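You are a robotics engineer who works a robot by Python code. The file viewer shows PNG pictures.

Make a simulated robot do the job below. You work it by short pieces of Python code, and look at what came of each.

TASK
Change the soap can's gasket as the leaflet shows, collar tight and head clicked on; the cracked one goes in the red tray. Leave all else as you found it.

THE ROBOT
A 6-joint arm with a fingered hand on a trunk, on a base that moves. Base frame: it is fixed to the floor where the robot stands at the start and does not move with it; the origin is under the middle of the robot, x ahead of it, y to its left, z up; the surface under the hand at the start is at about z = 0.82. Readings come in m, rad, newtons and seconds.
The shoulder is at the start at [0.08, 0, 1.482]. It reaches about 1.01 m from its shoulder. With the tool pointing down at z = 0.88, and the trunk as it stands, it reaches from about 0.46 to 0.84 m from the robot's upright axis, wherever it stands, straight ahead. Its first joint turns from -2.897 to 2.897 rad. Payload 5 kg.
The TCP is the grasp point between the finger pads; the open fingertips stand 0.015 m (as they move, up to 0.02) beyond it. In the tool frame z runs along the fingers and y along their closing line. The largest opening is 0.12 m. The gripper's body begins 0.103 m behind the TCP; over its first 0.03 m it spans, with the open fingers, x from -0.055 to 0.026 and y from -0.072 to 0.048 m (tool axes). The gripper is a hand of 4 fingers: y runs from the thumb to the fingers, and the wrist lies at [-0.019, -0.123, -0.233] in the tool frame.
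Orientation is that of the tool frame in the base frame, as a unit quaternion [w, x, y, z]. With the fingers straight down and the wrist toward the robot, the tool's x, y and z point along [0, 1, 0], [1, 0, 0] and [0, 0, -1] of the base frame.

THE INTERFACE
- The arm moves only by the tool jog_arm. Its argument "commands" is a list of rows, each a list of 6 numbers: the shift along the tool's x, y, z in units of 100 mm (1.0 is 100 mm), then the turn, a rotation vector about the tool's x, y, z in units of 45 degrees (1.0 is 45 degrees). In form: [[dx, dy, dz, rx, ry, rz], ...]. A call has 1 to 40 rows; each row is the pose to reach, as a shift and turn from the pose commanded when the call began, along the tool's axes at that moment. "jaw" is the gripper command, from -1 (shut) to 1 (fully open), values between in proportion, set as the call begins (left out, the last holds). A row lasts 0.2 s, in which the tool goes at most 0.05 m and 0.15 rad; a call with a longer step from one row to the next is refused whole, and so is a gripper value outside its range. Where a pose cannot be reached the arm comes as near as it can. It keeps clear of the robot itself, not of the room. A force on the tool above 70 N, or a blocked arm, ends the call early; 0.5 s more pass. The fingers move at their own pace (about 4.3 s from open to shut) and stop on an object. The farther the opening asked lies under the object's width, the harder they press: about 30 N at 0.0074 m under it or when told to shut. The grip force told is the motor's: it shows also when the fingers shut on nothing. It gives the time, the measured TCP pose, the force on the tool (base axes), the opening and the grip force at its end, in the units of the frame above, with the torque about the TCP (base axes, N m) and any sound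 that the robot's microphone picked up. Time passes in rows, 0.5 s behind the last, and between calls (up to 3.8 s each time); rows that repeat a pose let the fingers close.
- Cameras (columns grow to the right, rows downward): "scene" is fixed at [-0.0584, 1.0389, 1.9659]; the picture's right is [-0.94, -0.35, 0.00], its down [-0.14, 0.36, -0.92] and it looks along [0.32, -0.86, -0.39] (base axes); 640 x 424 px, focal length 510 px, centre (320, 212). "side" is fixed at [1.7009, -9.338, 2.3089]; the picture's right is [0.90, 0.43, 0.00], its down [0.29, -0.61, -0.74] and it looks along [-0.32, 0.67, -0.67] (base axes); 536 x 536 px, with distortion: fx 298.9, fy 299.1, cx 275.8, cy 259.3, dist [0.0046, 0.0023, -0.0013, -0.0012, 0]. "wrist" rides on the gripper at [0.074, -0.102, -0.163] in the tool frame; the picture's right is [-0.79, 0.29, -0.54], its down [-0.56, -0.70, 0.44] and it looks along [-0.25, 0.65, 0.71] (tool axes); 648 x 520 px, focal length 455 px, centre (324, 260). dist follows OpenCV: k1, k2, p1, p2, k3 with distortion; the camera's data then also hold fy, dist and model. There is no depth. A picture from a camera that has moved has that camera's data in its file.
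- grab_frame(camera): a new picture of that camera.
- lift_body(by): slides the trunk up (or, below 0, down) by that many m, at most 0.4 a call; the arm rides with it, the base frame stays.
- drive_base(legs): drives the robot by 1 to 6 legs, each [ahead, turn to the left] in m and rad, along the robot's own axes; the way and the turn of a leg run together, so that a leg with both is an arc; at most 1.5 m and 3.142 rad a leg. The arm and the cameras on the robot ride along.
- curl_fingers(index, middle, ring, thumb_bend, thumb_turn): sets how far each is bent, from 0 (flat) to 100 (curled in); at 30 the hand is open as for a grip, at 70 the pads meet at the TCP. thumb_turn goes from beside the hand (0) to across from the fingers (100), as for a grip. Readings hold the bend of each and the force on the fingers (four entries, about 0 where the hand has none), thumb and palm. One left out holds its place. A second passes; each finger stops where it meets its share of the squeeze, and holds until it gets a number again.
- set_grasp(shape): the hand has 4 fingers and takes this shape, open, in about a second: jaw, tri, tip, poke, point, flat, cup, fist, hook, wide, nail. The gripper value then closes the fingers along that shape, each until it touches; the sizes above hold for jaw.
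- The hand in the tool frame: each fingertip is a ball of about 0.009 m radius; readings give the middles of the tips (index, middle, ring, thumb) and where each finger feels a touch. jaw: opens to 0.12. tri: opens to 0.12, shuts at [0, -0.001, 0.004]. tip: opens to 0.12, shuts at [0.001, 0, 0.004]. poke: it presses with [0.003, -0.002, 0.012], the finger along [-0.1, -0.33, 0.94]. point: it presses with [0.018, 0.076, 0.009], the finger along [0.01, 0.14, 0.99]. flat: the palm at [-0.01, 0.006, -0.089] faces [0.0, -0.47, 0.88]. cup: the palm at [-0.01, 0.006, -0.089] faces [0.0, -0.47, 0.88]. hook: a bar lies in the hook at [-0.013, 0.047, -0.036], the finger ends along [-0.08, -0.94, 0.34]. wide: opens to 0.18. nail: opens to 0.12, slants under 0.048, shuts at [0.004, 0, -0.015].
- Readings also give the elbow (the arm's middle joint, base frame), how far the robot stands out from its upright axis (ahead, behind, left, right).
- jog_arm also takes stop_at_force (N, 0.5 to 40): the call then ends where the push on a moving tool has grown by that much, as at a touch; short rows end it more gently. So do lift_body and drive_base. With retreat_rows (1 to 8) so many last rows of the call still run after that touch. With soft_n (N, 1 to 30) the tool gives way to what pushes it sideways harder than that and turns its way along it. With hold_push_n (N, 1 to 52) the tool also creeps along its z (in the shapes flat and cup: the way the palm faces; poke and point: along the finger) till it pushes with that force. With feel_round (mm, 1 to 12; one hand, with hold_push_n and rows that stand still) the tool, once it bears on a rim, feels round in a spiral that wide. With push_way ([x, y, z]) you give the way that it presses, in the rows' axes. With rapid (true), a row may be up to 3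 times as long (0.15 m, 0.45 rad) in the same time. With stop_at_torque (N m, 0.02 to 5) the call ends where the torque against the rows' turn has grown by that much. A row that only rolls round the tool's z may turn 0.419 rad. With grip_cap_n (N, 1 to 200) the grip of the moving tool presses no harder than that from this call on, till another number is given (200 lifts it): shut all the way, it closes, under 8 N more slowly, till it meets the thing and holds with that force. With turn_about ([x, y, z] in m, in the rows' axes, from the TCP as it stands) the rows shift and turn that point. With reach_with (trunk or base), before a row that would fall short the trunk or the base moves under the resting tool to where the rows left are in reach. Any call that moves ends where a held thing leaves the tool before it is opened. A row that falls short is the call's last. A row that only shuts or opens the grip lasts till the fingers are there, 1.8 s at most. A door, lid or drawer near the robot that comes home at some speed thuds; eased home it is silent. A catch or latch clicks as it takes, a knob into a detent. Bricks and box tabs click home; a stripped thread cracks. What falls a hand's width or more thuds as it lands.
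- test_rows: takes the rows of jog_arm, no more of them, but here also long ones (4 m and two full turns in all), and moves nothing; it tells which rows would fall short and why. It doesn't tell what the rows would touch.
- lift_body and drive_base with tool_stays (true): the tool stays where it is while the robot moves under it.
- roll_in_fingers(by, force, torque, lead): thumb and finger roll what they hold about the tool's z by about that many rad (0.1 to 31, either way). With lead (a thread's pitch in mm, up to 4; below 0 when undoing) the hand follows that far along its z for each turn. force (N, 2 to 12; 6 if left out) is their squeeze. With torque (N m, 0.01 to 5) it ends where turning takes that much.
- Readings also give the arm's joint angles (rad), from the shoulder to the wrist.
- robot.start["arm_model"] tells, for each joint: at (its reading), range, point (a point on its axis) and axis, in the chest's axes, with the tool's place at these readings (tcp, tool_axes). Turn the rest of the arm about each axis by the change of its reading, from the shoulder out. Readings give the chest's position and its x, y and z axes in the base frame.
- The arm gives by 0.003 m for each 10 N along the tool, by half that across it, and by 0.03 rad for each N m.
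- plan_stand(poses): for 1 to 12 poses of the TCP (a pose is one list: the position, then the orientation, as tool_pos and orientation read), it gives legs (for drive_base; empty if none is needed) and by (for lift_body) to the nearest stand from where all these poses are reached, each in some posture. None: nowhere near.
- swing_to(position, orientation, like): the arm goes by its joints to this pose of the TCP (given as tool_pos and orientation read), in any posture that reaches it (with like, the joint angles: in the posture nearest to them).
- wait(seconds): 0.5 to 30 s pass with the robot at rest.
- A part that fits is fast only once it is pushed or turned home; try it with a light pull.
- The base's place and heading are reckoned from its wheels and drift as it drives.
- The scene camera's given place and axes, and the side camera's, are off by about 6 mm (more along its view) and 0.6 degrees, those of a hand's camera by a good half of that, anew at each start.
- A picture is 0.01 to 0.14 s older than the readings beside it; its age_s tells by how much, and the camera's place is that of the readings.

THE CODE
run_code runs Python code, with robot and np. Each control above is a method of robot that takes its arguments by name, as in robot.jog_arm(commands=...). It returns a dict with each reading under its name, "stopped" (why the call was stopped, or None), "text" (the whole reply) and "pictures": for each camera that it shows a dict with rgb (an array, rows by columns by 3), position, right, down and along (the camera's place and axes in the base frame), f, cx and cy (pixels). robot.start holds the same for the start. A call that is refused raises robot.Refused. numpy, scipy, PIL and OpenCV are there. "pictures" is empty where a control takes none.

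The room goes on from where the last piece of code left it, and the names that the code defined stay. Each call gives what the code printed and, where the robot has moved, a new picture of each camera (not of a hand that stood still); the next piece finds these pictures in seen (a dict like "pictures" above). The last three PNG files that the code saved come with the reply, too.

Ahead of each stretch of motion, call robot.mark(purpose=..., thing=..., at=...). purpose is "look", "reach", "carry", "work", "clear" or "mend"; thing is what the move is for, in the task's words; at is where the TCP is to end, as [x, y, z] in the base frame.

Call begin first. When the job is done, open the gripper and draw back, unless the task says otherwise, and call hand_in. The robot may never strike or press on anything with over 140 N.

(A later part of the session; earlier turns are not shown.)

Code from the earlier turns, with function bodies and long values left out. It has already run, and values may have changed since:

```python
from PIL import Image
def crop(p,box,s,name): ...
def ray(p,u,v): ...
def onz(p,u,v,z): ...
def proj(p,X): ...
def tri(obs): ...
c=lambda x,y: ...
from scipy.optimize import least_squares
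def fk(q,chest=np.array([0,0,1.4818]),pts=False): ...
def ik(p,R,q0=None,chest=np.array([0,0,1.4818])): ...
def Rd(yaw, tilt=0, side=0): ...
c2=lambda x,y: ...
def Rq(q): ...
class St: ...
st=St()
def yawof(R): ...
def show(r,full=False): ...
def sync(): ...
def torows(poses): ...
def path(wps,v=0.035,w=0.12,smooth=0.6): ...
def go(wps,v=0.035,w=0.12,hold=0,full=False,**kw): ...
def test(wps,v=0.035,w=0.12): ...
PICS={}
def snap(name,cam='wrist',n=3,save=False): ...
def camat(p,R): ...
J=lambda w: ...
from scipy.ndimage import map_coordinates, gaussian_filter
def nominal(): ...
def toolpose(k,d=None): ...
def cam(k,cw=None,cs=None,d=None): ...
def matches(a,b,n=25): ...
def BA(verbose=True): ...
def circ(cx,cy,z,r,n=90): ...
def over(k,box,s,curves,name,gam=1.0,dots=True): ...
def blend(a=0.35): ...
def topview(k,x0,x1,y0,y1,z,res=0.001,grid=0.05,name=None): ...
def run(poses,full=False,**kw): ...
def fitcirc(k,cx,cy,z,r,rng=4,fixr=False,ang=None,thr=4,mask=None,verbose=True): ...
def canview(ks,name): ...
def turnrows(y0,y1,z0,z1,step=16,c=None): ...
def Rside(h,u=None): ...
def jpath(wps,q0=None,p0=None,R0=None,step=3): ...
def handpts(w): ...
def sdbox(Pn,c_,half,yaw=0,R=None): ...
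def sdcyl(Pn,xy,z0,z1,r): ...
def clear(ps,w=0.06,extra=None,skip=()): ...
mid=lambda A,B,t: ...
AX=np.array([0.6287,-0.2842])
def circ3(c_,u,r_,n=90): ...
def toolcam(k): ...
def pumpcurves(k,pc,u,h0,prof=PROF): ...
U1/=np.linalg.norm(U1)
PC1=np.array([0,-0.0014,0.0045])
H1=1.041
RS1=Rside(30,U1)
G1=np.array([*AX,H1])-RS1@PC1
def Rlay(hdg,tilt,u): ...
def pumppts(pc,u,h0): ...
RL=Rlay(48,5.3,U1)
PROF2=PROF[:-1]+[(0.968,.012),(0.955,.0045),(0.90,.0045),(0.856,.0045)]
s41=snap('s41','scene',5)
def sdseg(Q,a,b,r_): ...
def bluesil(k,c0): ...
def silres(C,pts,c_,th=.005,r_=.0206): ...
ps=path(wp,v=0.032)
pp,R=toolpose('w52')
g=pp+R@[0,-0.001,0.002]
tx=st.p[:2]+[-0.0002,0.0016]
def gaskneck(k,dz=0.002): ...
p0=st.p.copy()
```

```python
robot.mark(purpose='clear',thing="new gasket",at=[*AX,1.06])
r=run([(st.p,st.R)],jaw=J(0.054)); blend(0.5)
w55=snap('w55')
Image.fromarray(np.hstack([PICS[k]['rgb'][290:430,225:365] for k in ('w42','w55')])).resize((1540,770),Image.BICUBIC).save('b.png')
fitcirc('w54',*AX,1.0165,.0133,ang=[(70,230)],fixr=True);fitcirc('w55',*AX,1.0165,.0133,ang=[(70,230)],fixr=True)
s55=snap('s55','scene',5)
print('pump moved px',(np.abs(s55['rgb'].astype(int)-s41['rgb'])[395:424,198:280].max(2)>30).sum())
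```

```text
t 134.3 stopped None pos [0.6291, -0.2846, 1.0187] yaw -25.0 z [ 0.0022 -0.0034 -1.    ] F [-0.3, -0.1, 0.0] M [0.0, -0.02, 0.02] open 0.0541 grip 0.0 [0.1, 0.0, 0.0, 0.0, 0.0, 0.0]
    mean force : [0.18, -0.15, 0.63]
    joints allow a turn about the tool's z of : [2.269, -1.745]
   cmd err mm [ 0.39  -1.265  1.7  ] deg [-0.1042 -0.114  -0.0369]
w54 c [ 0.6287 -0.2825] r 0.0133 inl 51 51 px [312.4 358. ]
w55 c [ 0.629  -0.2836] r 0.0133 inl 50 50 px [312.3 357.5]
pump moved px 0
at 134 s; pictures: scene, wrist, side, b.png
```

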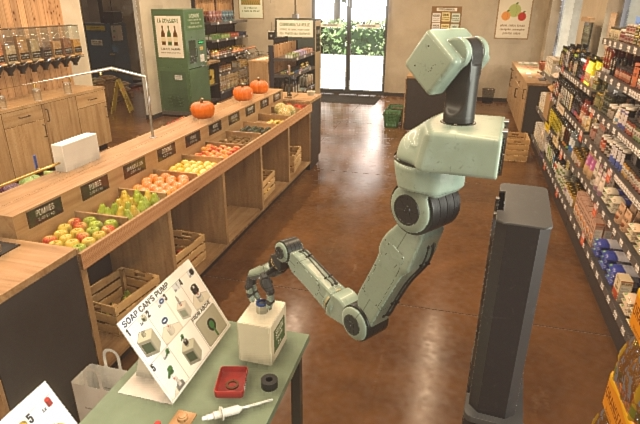

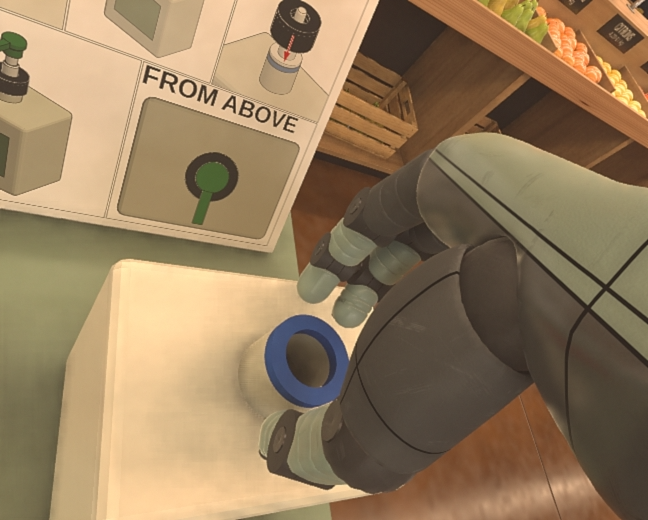

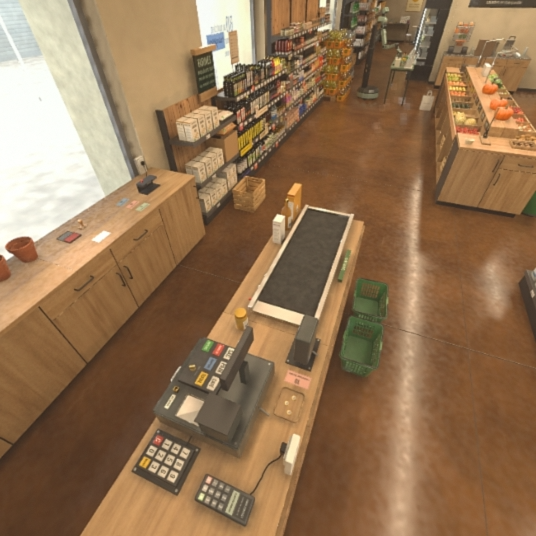

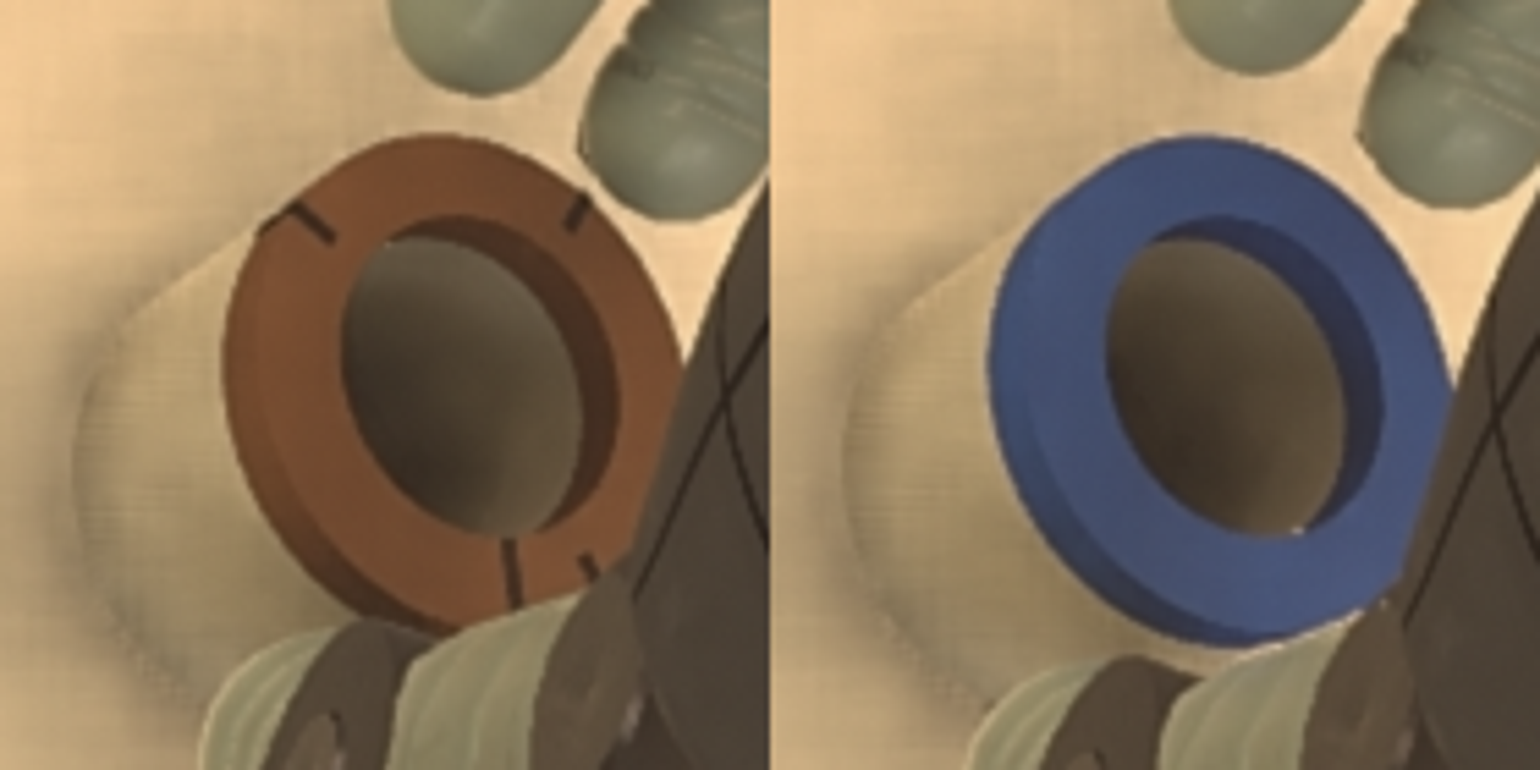

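```python
GP=toolpose('w38')[0]+RL@[-0.0015,0,0]
wp=[(st.p+[0,0,0.04],st.R),([0.627,-0.17,1.06],Rd(-28)),([GP[0],0.04,0.97],RL),(GP+[0,0,0.06],RL),(GP+[0,0,0.025],RL)]
ps=path(wp,v=0.032,smooth=0.45);clear(ps,0.05,skip=('pump',))
robot.mark(purpose='clear',thing="new gasket",at=list(st.p+[0,0,0.03]))
r=go([(st.p+[0,0,0.025],st.R)],v=0.013)
robot.mark(purpose='reach',thing="pump",at=list(GP))
r=go(wp,v=0.032,jaw=J(0.038)); blend()
w56=snap('w56')
PW=[cv+RL@[-0.0013,0,0] for cv in pumpcurves('w38',PC1,U1,H1,PROF2)]
over('w56',(190,260,648,520),2.8,PW,'a.png')
```

```text
17 rows; ik err 0.0000 dq 0.10 {'table': (0.036, 16, 0), 'can': (0.037, 0, 0), 'neck': (0.006, 0, 24), 'head': (0.039, 16, 24), 'tray': (0.049, 16, 9), 'stand': (0.038, 16, 0), 'lpump': (0.016, 16, 24)}
t 135.2 stopped None pos [0.6283, -0.2841, 1.0443] yaw -25.0 z [ 0.0022 -0.0034 -1.    ] F [-0.3, -0.7, -0.1] M [0.02, -0.02, -0.01] open 0.0528 grip 0.1 [0.1, 0.1, 0.1, 0.0, 0.0, 0.0]
    joints allow a turn about the tool's z of : [2.269, -1.92]
   cmd err mm [-0.605  -0.1325  1.45  ] deg [-0.0521 -0.057  -0.0185]
t 138.8 stopped None pos [0.6191, 0.0626, 0.8713] yaw -36.5 z [-0.0134 -0.0179 -0.9998] F [-1.1, 0.2, -0.7] M [-0.05, 0.01, 0.02] open 0.0392 grip 0.1 [0.1, 0.0, 0.0, 0.1, 0.0, 0.0]
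    joints allow a turn about the tool's z of : [1.222, -2.443]
   cmd err mm [-1.4228 -0.7858  0.709 ] deg [-0.1415 -0.0287  0.1181]
at 139 s; pictures: scene, wrist, side, a.png
```

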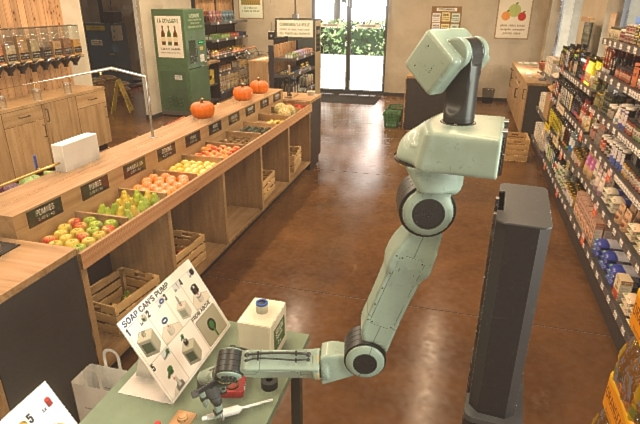

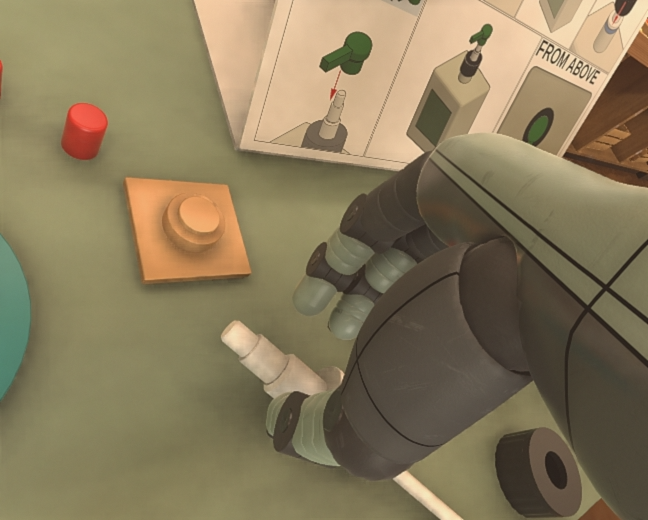

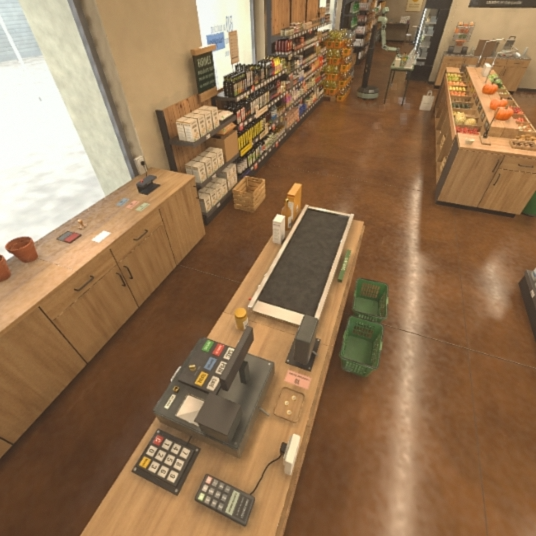

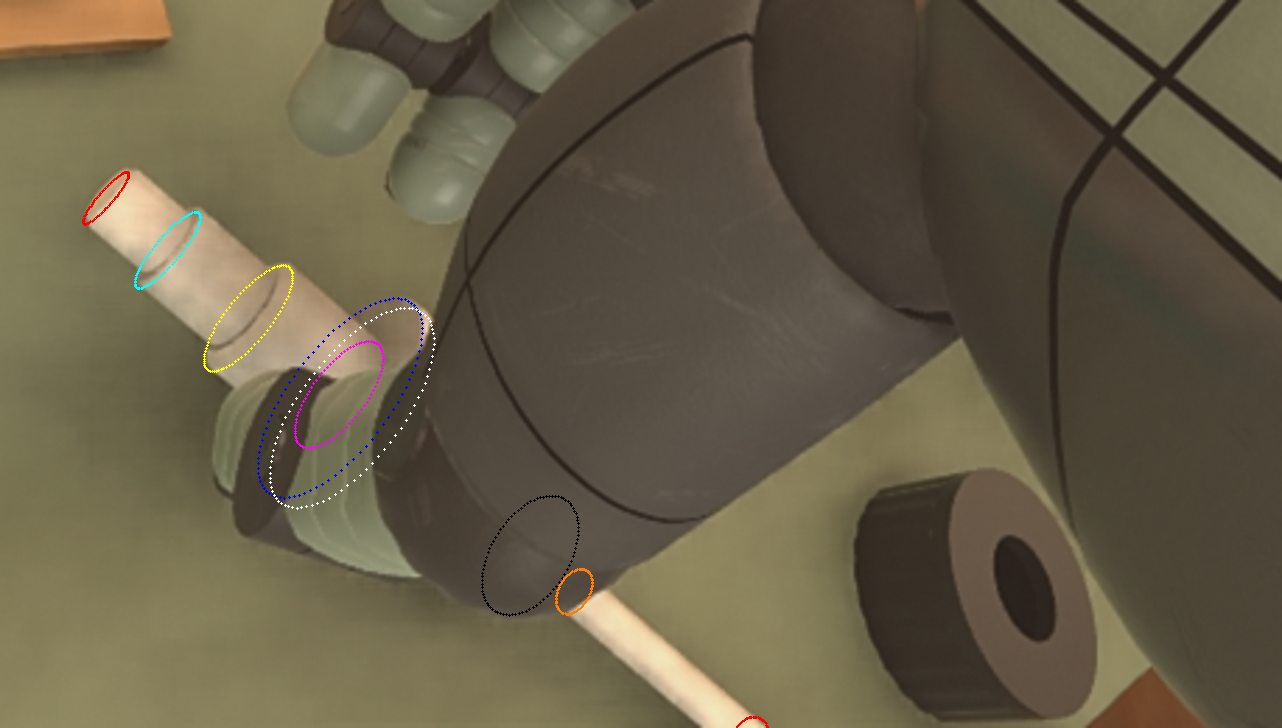

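```python
r=go([(GP,RL)],v=0.012,jaw=J(0.034)); blend()
w57=snap('w57')
r=run([(st.p,st.R)]*2,jaw=-1,grip_cap_n=16)
w58=snap('w58')
print(r['fingertips'])
ff=r['finger forces']
if min(ff[0],ff[1])>2 and ff[4]>5:
    robot.mark(purpose='carry',thing="pump",at=list(G1))
    r=go([(st.p+[0,0,0.05],st.R)],v=0.018); blend()
w59=snap('w59'); s59=snap('s59','scene',5)
over('w59',(220,260,648,520),3,pumpcurves('w59',PC1,U1,H1,PROF2),'a.png'); over('s59',(180,340,300,424),10,pumpcurves('s59',PC1,U1,H1,PROF2),'b.png')
```

```text
t 140.0 stopped None pos [0.6198, 0.0658, 0.8448] yaw -36.5 z [-0.0143 -0.0161 -0.9998] F [-0.3, -0.1, 0.3] M [-0.02, -0.03, 0.05] open 0.0352 grip 0.0 [0.0, 0.1, 0.0, 0.1, 0.0, 0.0]
    joints allow a turn about the tool's z of : [1.047, -2.269]
   cmd err mm [-0.7228  2.4142 -0.791 ] deg [-0.0392  0.0228  0.117 ]
t 142.1 stopped None pos [0.6199, 0.0657, 0.8449] yaw -36.5 z [-0.0151 -0.0188 -0.9997] F [0.4, -0.8, -0.2] M [0.01, -0.02, -0.02] open 0.0174 grip 16.1 [5.3, 7.9, 0.0, 0.0, 13.0, 0.1]
    mean force : [0.18, 0.01, 0.19]
    touch : [[0.0109, 0.0083, 0.0017], [-0.0097, 0.0096, 0.0038], None, [-0.0008, -0.011, 0.0026]]
    joints allow a turn about the tool's z of : [1.047, -2.269]
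   cmd err mm [-0.3698  1.4692 -0.4142] deg [-0.1793  0.0657  0.0767]
[[0.0112, 0.0155, 0.0041], [-0.0115, 0.017, 0.0047], [-0.0331, -0.007, -0.0746], [0.0002, -0.0175, 0.0025]]
t 143.6 stopped None pos [0.6202, 0.0635, 0.8942] yaw -36.5 z [-0.0125 -0.0152 -0.9998] F [-0.3, 0.2, -0.5] M [0.0, -0.02, -0.02] open 0.0174 grip 16.3 [5.3, 7.7, 0.0, 0.0, 13.2, 0.0]
    touch : [[0.011, 0.0082, 0.0024], [-0.0111, 0.0099, 0.0043], None, [-0.0006, -0.011, 0.0032]]
    joints allow a turn about the tool's z of : [1.396, -2.618]
   cmd err mm [-0.0698 -0.7308 -1.1142] deg [ 0.026  -0.0876  0.0765]
at 144 s; pictures: scene, wrist, side, a.png, b.png
```

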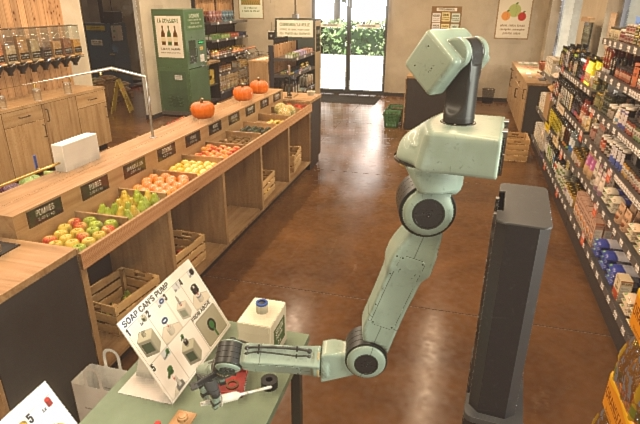

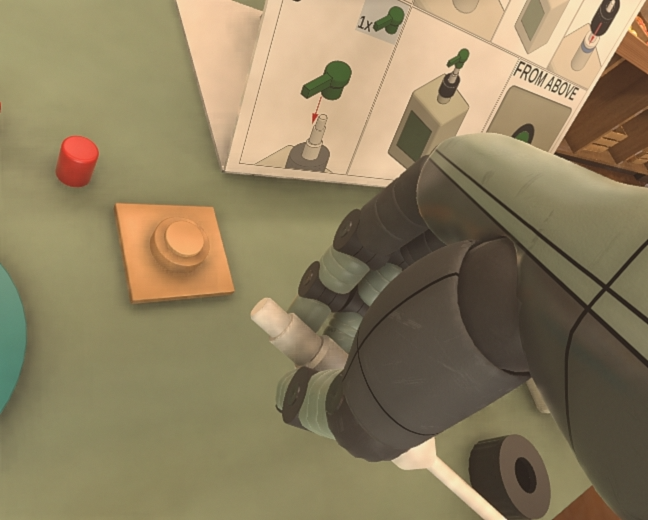

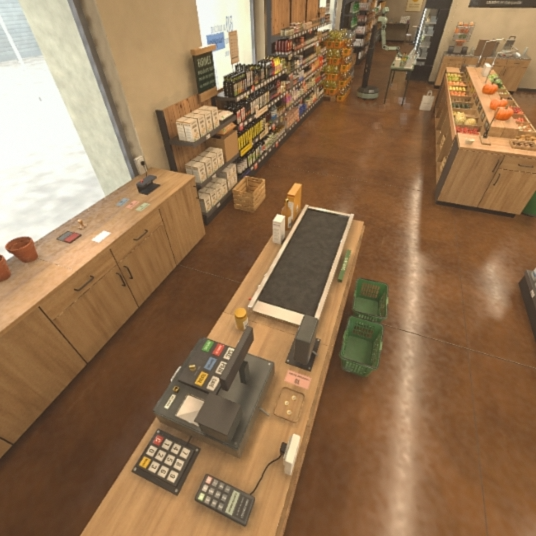

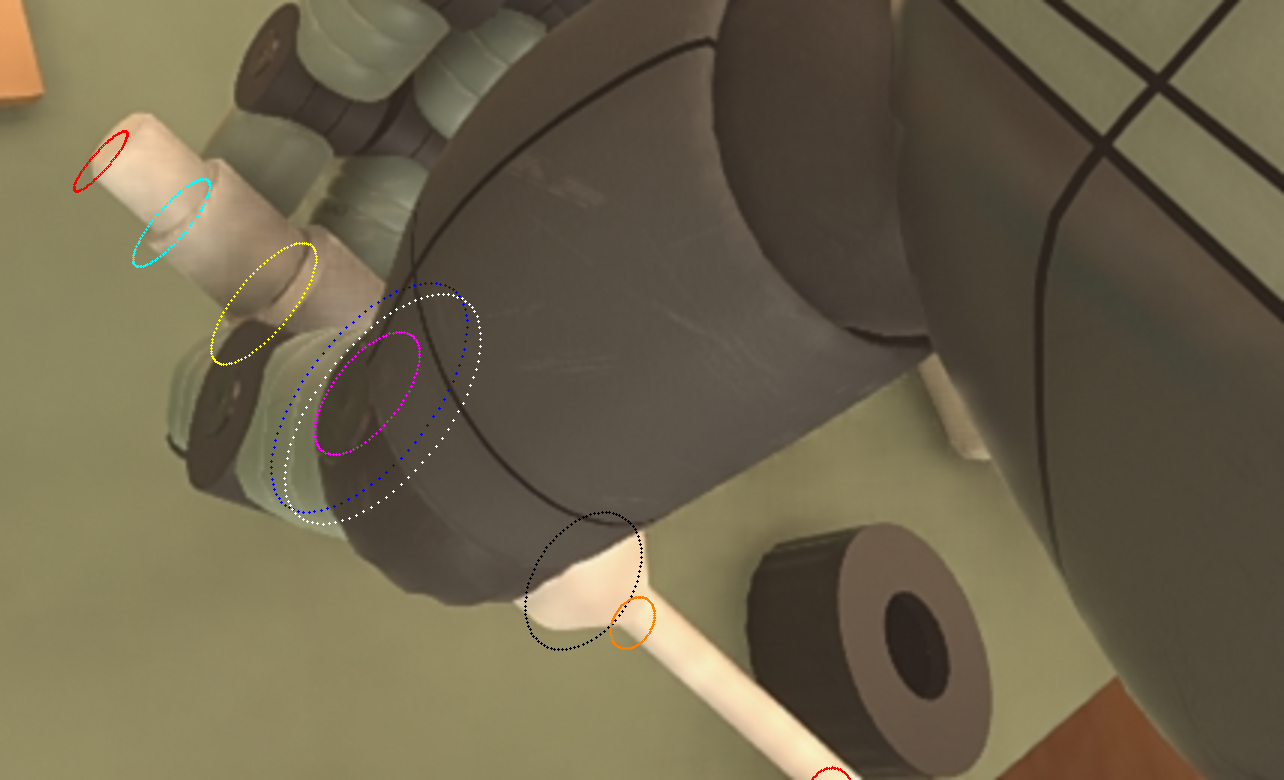

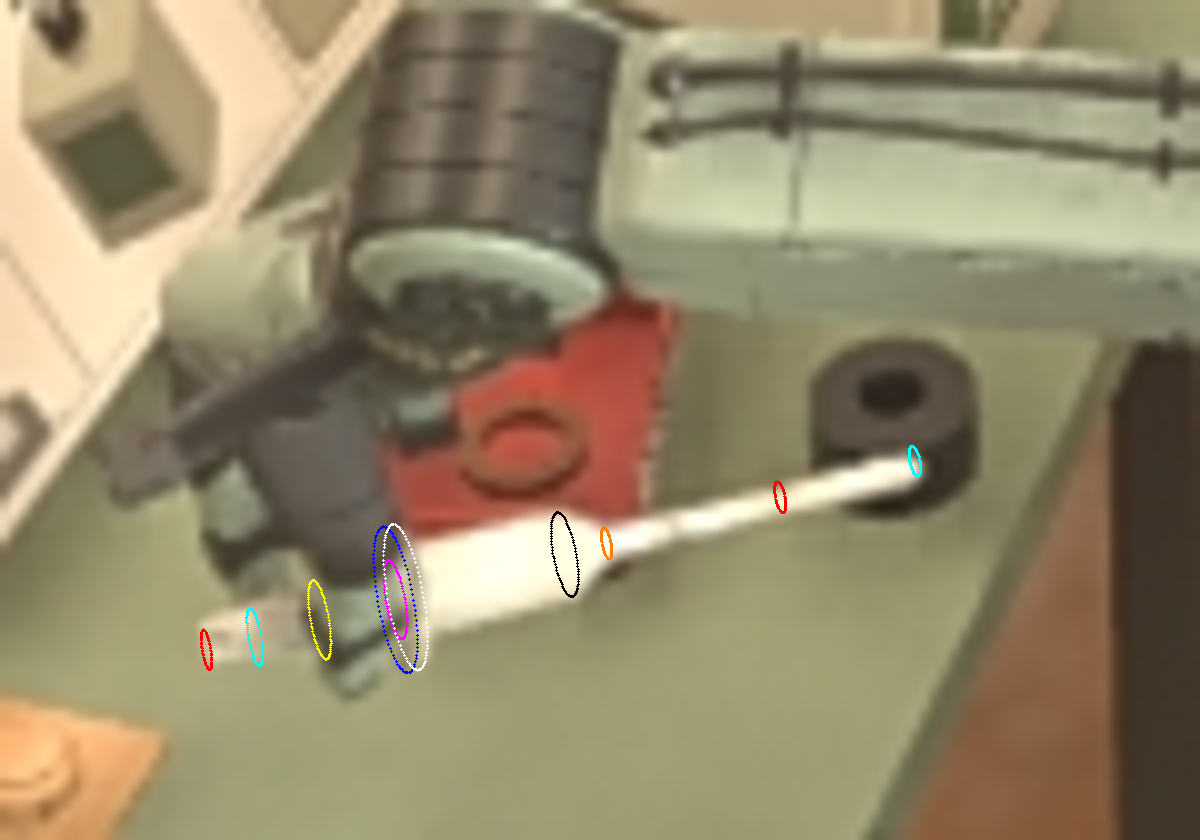

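```python
wp=[(st.p+[0,0,0.04],RL),([0.62,0.05,1.02],mid(RS1,RL,0.9)),([0.62,-0.17,1.235],mid(RS1,RL,0.22)),(G1+[0,0.01,0.208],RS1),(G1+[0,0,0.19],RS1)]
ps=path(wp,v=0.03,w=0.1);clear(ps,0.02,pumppts(PC1,U1,H1),skip=('pump','lpump'))
r=run(ps); blend()
w60=snap('w60'); s60=snap('s60','scene',6)
over('w60',(220,260,648,520),3,pumpcurves('w60',PC1,U1,H1,PROF2),'a.png'); over('s60',(235,215,300,320),11,pumpcurves('s60',PC1,U1,H1,PROF2),'b.png')
```

```text
21 rows; ik err 0.0000 dq 0.13 {'can': (0.056, 12, 73), 'neck': (0.024, 20, 73), 'collar': (0.051, 0, 73)}
t 148.2 stopped None pos [0.6245, -0.2886, 1.2317] yaw -59.6 z [ 0.8625  0.4931 -0.1137] F [-0.1, 0.4, -0.7] M [0.02, 0.03, 0.01] open 0.0171 grip 15.9 [5.4, 8.5, 0.0, 0.0, 14.1, 0.0]
    touch : [[0.0121, 0.0084, 0.0011], [-0.0113, 0.0107, 0.0035], None, [0.0001, -0.0112, 0.0027]]
    joints allow a turn about the tool's z of : [2.094, -2.618]
   cmd err mm [-1.0376 -0.9647  0.0612] deg [ 0.0274  0.0635 -0.2483]
at 148 s; pictures: scene, wrist, side, a.png, b.png
```

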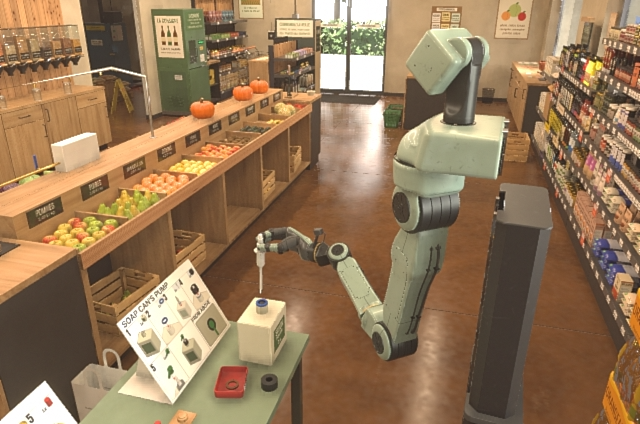

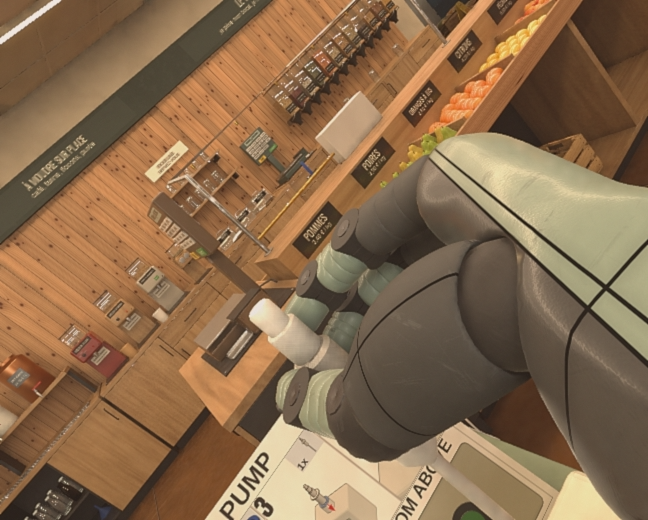

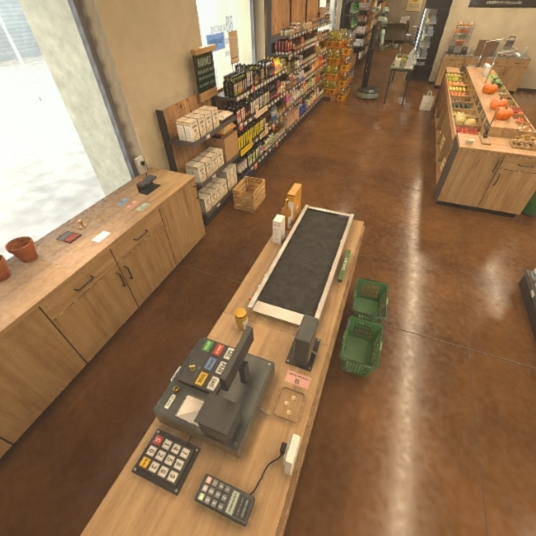

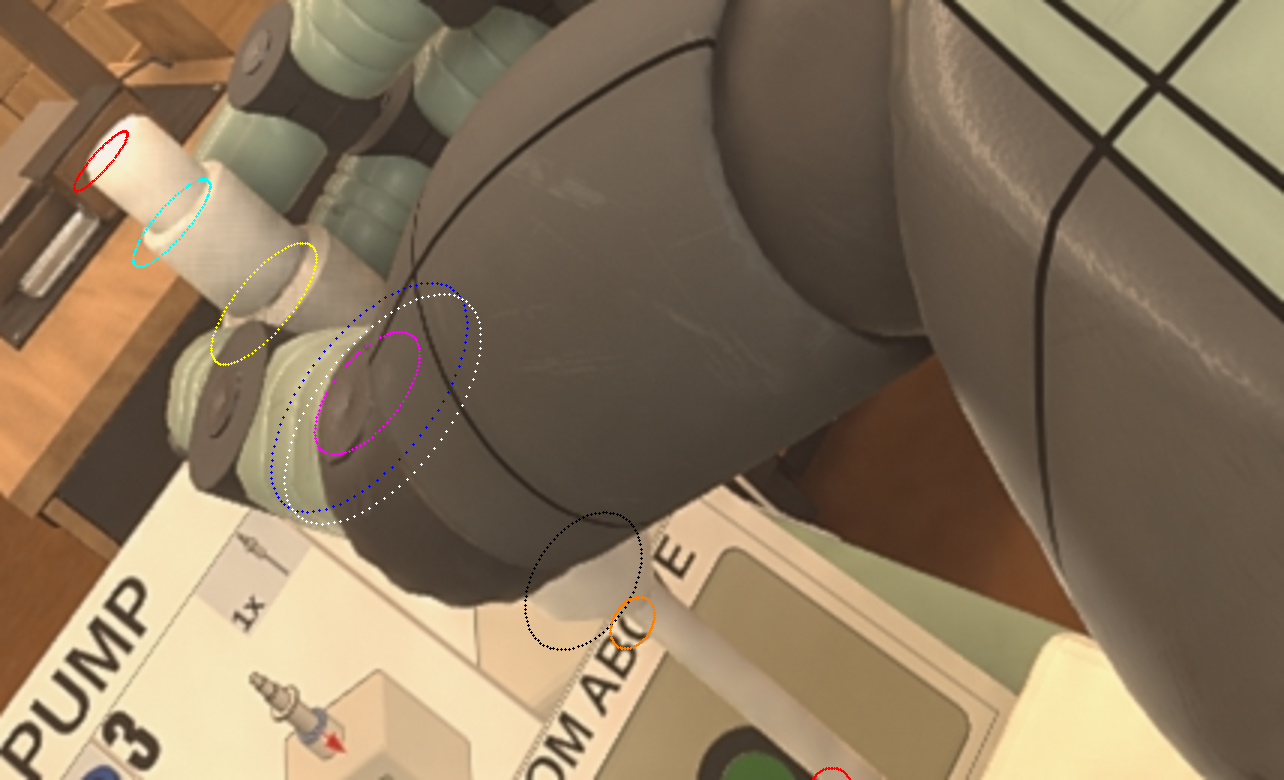

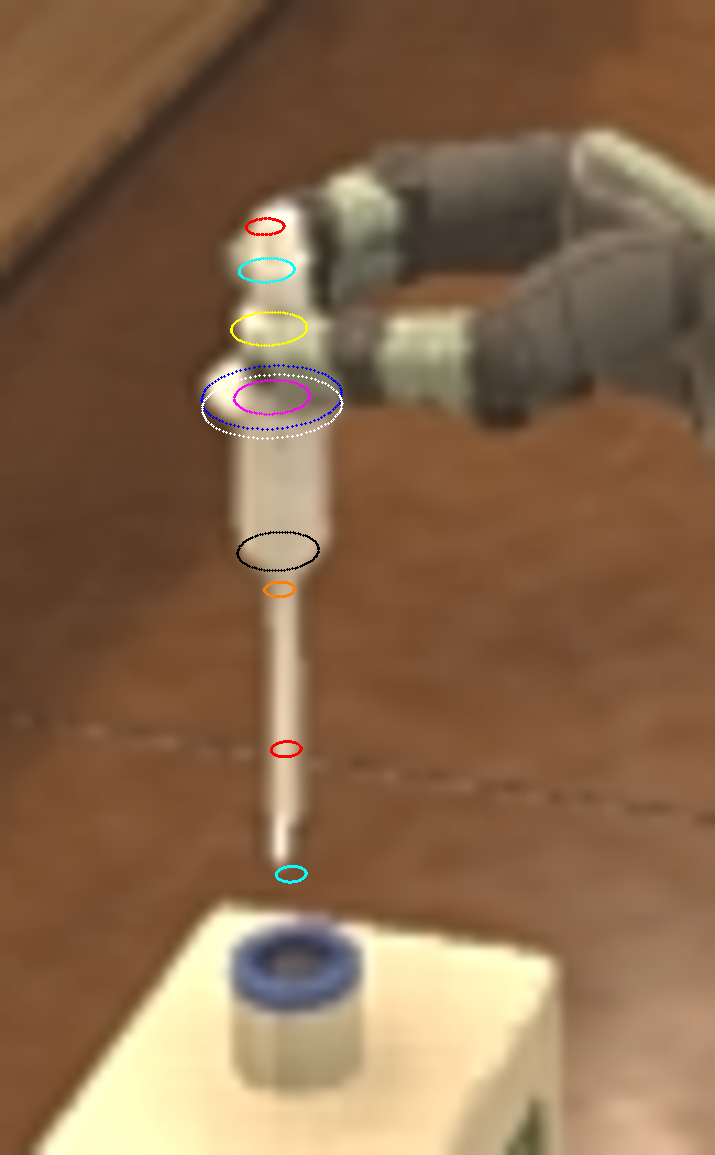

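```python
def centreline(k,pc,u,h0,segs,rng=0.006):
    C=cam(k);pp,R=toolpose(k);uw=R@u;im=PICS[k]['rgb'].astype(float);out=[]
    for z0,z1,r_ in segs:
        zs=np.linspace(z0,z1,12);A=pp+R@pc+np.outer(zs-h0,uw)
        n=np.cross(uw,A.mean(0)-C['position']);n/=np.linalg.norm(n)
        ts=np.arange(-0.025,0.02501,0.0001)
        uv=proj(C,A[:,None,:]+ts[None,:,None]*n)
        pr=np.stack([map_coordinates(im[...,c_],[uv[...,1]-.5,uv[...,0]-.5],order=3,mode='nearest') for c_ in range(3)],-1)
        g=np.linalg.norm(np.gradient(gaussian_filter(pr,(0,3 if k[0]=='w' else 8,0)),axis=1),axis=2).mean(0)
        best=(-1,0,0)
        for dr in np.arange(-0.0006,0.00061,0.0001)*(1 if k[0]=='w' else 3):
            os_=np.arange(-rng,rng,0.00005);sc=np.sqrt(np.interp(os_-r_-dr,ts,g)*np.interp(os_+r_+dr,ts,g))
            if sc.max()>best[0]: best=(sc.max(),os_[sc.argmax()],r_+dr)
        Am=A.mean(0)+best[1]*n
        out.append((k,(z0+z1)/2,R.T@(Am-pp),R.T@n,best[1],best[2]))
    print(k,'n',out[0][3].round(2),[(round(o[1],3),round(o[4]*1000,2),round(o[5]*1000,1)) for o in out])
    return out
WSEG=[(1.064,1.072,.006),(1.046,1.058,.008),(0.932,0.948,.004),(0.912,0.93,.004)]
SSEG=[(0.975,1.003,.0125),(0.925,0.95,.0042),(0.895,0.925,.0042),(0.865,0.895,.0042)]
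def fitaxis(obs,pc,u,h0):
    def f(x):
        pc_=pc+[0,x[0],x[1]];u_=u+[0,x[2],x[3]]
        return [((pc_+u_*(z-h0)-A)@n)/(0.0002 if k[0]=='w' else 0.0008) for k,z,A,n,_,_ in obs]
    s=least_squares(f,np.zeros(4),loss='soft_l1',x_scale=[.001,.001,.01,.01]);x=s.x;u_=u+[0,x[2],x[3]]
    print('pc',pc+[0,x[0],x[1]],'u',u_/np.linalg.norm(u_),'res',s.fun.round(1));return pc+[0,x[0],x[1]],u_/np.linalg.norm(u_)
o1=centreline('w35',PC1,U1,H1,WSEG)+centreline('w34',PC1,U1,H1,WSEG)+centreline('s35',PC1,U1,H1,SSEG)+centreline('s34',PC1,U1,H1,SSEG)
fitaxis(o1,PC1,U1,H1)
o2=centreline('w60',PC1,U1,H1,WSEG)+centreline('s60',PC1,U1,H1,SSEG)
PC2,U2=fitaxis(o2,PC1,U1,H1)
# scene-camera bias on the neck itself
pp,R=toolpose('s60');_=centreline('s60',R.T@(np.array([*AX,1.0])-pp),R.T@[0,0,1.],1.0,[(0.985,1.005,.0203),(1.011,1.017,.0206)])
over('w60',(220,260,648,520),3,pumpcurves('w60',PC2,U2,H1,PROF2),'a.png')
```

```text
w35 n [ 0.14 -0.83  0.54] [(1.068, np.float64(0.2), np.float64(6.0)), (1.052, np.float64(0.1), np.float64(7.9)), (0.94, np.float64(-0.5), np.float64(4.0)), (0.921, np.float64(-0.4), np.float64(3.8))]
w34 n [ 0.14 -0.83  0.54] [(1.068, np.float64(0.2), np.float64(6.0)), (1.052, np.float64(0.2), np.float64(8.0)), (0.94, np.float64(-0.1), np.float64(3.6)), (0.921, np.float64(-0.5), np.float64(4.0))]
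s35 n [0.11 0.05 0.99] [(0.989, np.float64(-0.5), np.float64(13.1)), (0.938, np.float64(-0.4), np.float64(4.5)), (0.91, np.float64(-1.7), np.float64(4.5)), (0.88, np.float64(-1.8), np.float64(5.4))]
s34 n [0.11 0.05 0.99] [(0.989, np.float64(-0.4), np.float64(13.4)), (0.938, np.float64(-0.8), np.float64(3.3)), (0.91, np.float64(-2.2), np.float64(5.4)), (0.88, np.float64(-4.4), np.float64(2.4))]
pc [ 0.     -0.001   0.0053] u [ 0.9905  0.1008 -0.0935] res [ 0.1  0.2  0.8 -0.2  0.1 -0.3 -1.2  0.3  0.3 -1.1 -0.1 -0.7  0.2 -0.6  0.5  2.5]
w60 n [ 0.14 -0.83  0.54] [(1.068, np.float64(-3.1), np.float64(6.1)), (1.052, np.float64(-3.2), np.float64(8.1)), (0.94, np.float64(-4.1), np.float64(3.8)), (0.921, np.float64(-4.3), np.float64(3.9))]
s60 n [0.11 0.05 0.99] [(0.989, np.float64(-2.1), np.float64(13.4)), (0.938, np.float64(-0.9), np.float64(3.6)), (0.91, np.float64(0.1), np.float64(3.6)), (0.88, np.float64(2.1), np.float64(2.7))]
pc [ 0.     -0.0003  0.0001] u [ 0.9872  0.0599 -0.148 ] res [ 0.1 -0.1 -0.1  0.1 -0.4  0.5  0.5 -0.6]
s60 n [0.11 0.05 0.99] [(0.995, np.float64(-1.0), np.float64(20.0)), (1.014, np.float64(-1.5), np.float64(20.0))]
at 148 s; pictures: a.png
```

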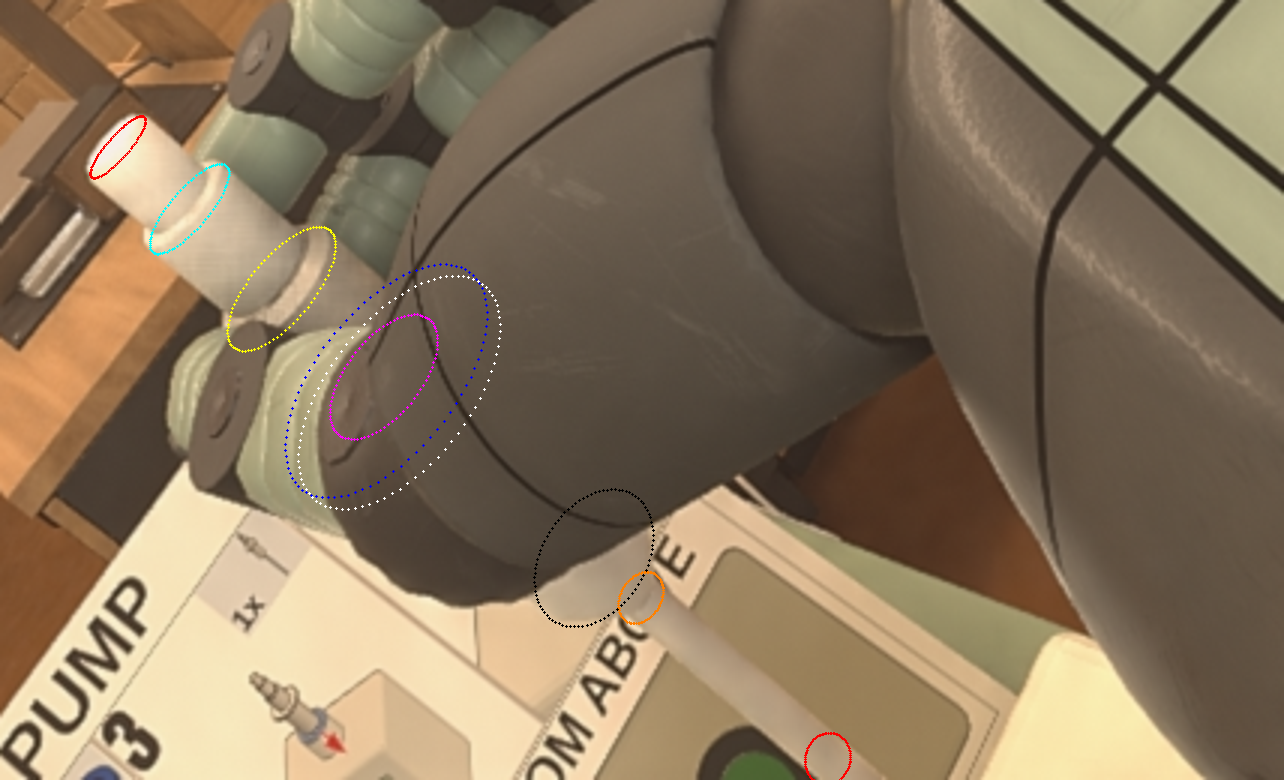

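```python
def centroid(k,bg,pc,u,h0,segs,bias=0.0011):
    C=cam(k);pp,R=toolpose(k);uw=R@u;a=PICS[k]['rgb'].astype(float);b=PICS[bg]['rgb'].astype(float)
    b*=a[150:200,330:390].mean((0,1))/b[150:200,330:390].mean((0,1));im=(a-b)@[.3,.59,.11];out=[]
    for z0,z1,r_ in segs:
        zs=np.linspace(z0,z1,16);A=pp+R@pc+np.outer(zs-h0,uw)
        n=np.cross(uw,A.mean(0)-C['position']);n/=np.linalg.norm(n)
        ts=np.arange(-r_-0.011,r_+0.01101,0.0002);uv=proj(C,A[:,None,:]+ts[None,:,None]*n)
        pr=map_coordinates(im,[uv[...,1]-.5,uv[...,0]-.5],order=1);pr=np.clip(pr-8,0,None)
        o=((pr*ts).sum(1)/pr.sum(1)).mean()+bias
        out.append((k,(z0+z1)/2,R.T@(A.mean(0)+o*n-pp),R.T@n,o,r_))
    print(k,[(round(o[1],3),round(float(o[4])*1000,2)) for o in out]);return out
SS=[(0.99,1.003,.0125),(0.972,0.99,.0125),(0.93,0.95,.0042),(0.91,0.93,.0042),(0.89,0.91,.0042),(0.868,0.89,.0042)]
o1=centreline('w35',PC1,U1,H1,WSEG)+centroid('s35','s59',PC1,U1,H1,SS)+centroid('s34','s59',PC1,U1,H1,SS)
fitaxis(o1,PC1,U1,H1)
o2=centreline('w60',PC1,U1,H1,WSEG)+centroid('s60','s59',PC1,U1,H1,SS)
PC2,U2=fitaxis(o2,PC1,U1,H1)
pp,R=toolpose('w60');print('tip',pp+R@(PC2+U2*(0.856-H1)),'body',pp+R@(PC2+U2*(0.968-H1)))
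```

```text
w35 n [ 0.14 -0.83  0.54] [(1.068, np.float64(0.2), np.float64(6.0)), (1.052, np.float64(0.1), np.float64(7.9)), (0.94, np.float64(-0.5), np.float64(4.0)), (0.921, np.float64(-0.4), np.float64(3.8))]
s35 [(0.996, 0.65), (0.981, 1.49), (0.94, 1.0), (0.92, 0.23), (0.9, -0.62), (0.879, -1.24)]
s34 [(0.996, 0.4), (0.981, 0.28), (0.94, 0.18), (0.92, -0.48), (0.9, -1.69), (0.879, -2.27)]
pc [ 0.     -0.0003  0.0063] u [ 0.9905  0.1003 -0.0939] res [-0.1  0.   0.5 -0.4  0.4 -1.  -1.4 -0.9 -0.3 -0.1  0.7  0.5 -0.4 -0.   1.   1.2]
w60 n [ 0.14 -0.83  0.54] [(1.068, np.float64(-3.1), np.float64(6.1)), (1.052, np.float64(-3.2), np.float64(8.1)), (0.94, np.float64(-4.1), np.float64(3.8)), (0.921, np.float64(-4.3), np.float64(3.9))]
s60 [(0.996, -0.42), (0.981, -0.5), (0.94, 0.42), (0.92, 0.61), (0.9, 1.48), (0.879, 2.59)]
pc [0.     0.0013 0.0025] u [ 0.9884  0.0679 -0.1361] res [ 0.1 -0.1 -0.1  0.1 -0.5  0.1  0.2  0.6  0.1 -0.6]
tip [ 0.6336 -0.2899  1.0466] body [ 0.63   -0.2888  1.1586]
at 148 s; pictures: none, as the robot has not moved
```

```python
PC2=np.array([0,0.0007,0.0016]);U2=np.array([0.988,0.065,-0.140]);U2/=np.linalg.norm(U2)
RS2=Rside(30,U2);AX=np.array([0.6288,-0.2841]);G2=np.array([*AX,H1])-RS2@PC2
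robot.mark(purpose='carry',thing="pump",at=list(G2))
r=run([(0.5*(st.p+G2+[0,0,0.18]),mid(st.R,RS2,.5)),(G2+[0,0,0.178],RS2),(G2+[0,0,0.172],RS2)]); blend()
s61=snap('s61','scene',5); w61=snap('w61')
oc=centroid('s61','s59',PC2,U2,H1,SS[:5]); ow=centreline('w61',PC2,U2,H1,WSEG)
over('s61',(235,225,300,320),11,pumpcurves('s61',PC2,U2,H1,PROF2),'c.png')
if abs(oc[-1][4])<0.003 and abs(ow[-1][4])<0.0015:
    r=go([(G2+[0,0,0.075],RS2)],v=0.01); blend()
    s62=snap('s62','scene',5); w62=snap('w62')
    GK=[circ(*AX,1.0165,.0207),circ(*AX,1.0165,.0133)]
    over('w62',(370,410,540,520),7,pumpcurves('w62',PC2,U2,H1,[(0.968,.0125),(0.955,.004),(0.9415,.004)])+GK,'a.png'); over('s62',(235,255,300,325),13,pumpcurves('s62',PC2,U2,H1,PROF2[:-2])+GK,'b.png')
```

```text
t 149.2 stopped None pos [0.6271, -0.2838, 1.2131] yaw -59.5 z [ 0.857   0.4949 -0.1434] F [0.5, -0.1, 0.2] M [-0.02, 0.01, -0.01] open 0.0171 grip 15.7 [5.4, 8.2, 0.0, 0.1, 14.2, 0.0]
    touch : [[0.0125, 0.0089, 0.0018], [-0.0114, 0.01, 0.004], None, [-0.0001, -0.0111, 0.0029]]
    joints allow a turn about the tool's z of : [2.094, -2.618]
   cmd err mm [ 0.0268  0.4904 -0.0785] deg [ 0.1212  0.2994 -0.0286]
s61 [(0.996, 0.22), (0.981, -0.31), (0.94, 0.1), (0.92, -0.2), (0.9, -1.07)]
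w61 n [ 0.13 -0.82  0.56] [(1.068, np.float64(0.1), np.float64(5.7)), (1.052, np.float64(-0.0), np.float64(8.0)), (0.94, np.float64(0.7), np.float64(3.8)), (0.921, np.float64(0.6), np.float64(4.0))]
t 151.9 stopped None pos [0.6278, -0.2834, 1.1163] yaw -59.6 z [ 0.858   0.4939 -0.1411] F [0.2, 1.0, 1.2] M [0.0, -0.03, 0.02] open 0.0165 grip 15.4 [5.6, 8.4, 0.1, 0.0, 14.2, 0.1]
    touch : [[0.0119, 0.0087, 0.0016], [-0.0107, 0.0092, 0.0037], None, [0.0005, -0.0108, 0.0029]]
    joints allow a turn about the tool's z of : [2.967, -1.396]
   cmd err mm [0.7268 0.8904 0.1215] deg [ 0.0806  0.1184 -0.0937]
at 152 s; pictures: scene, wrist, side, c.png, a.png, b.png
```

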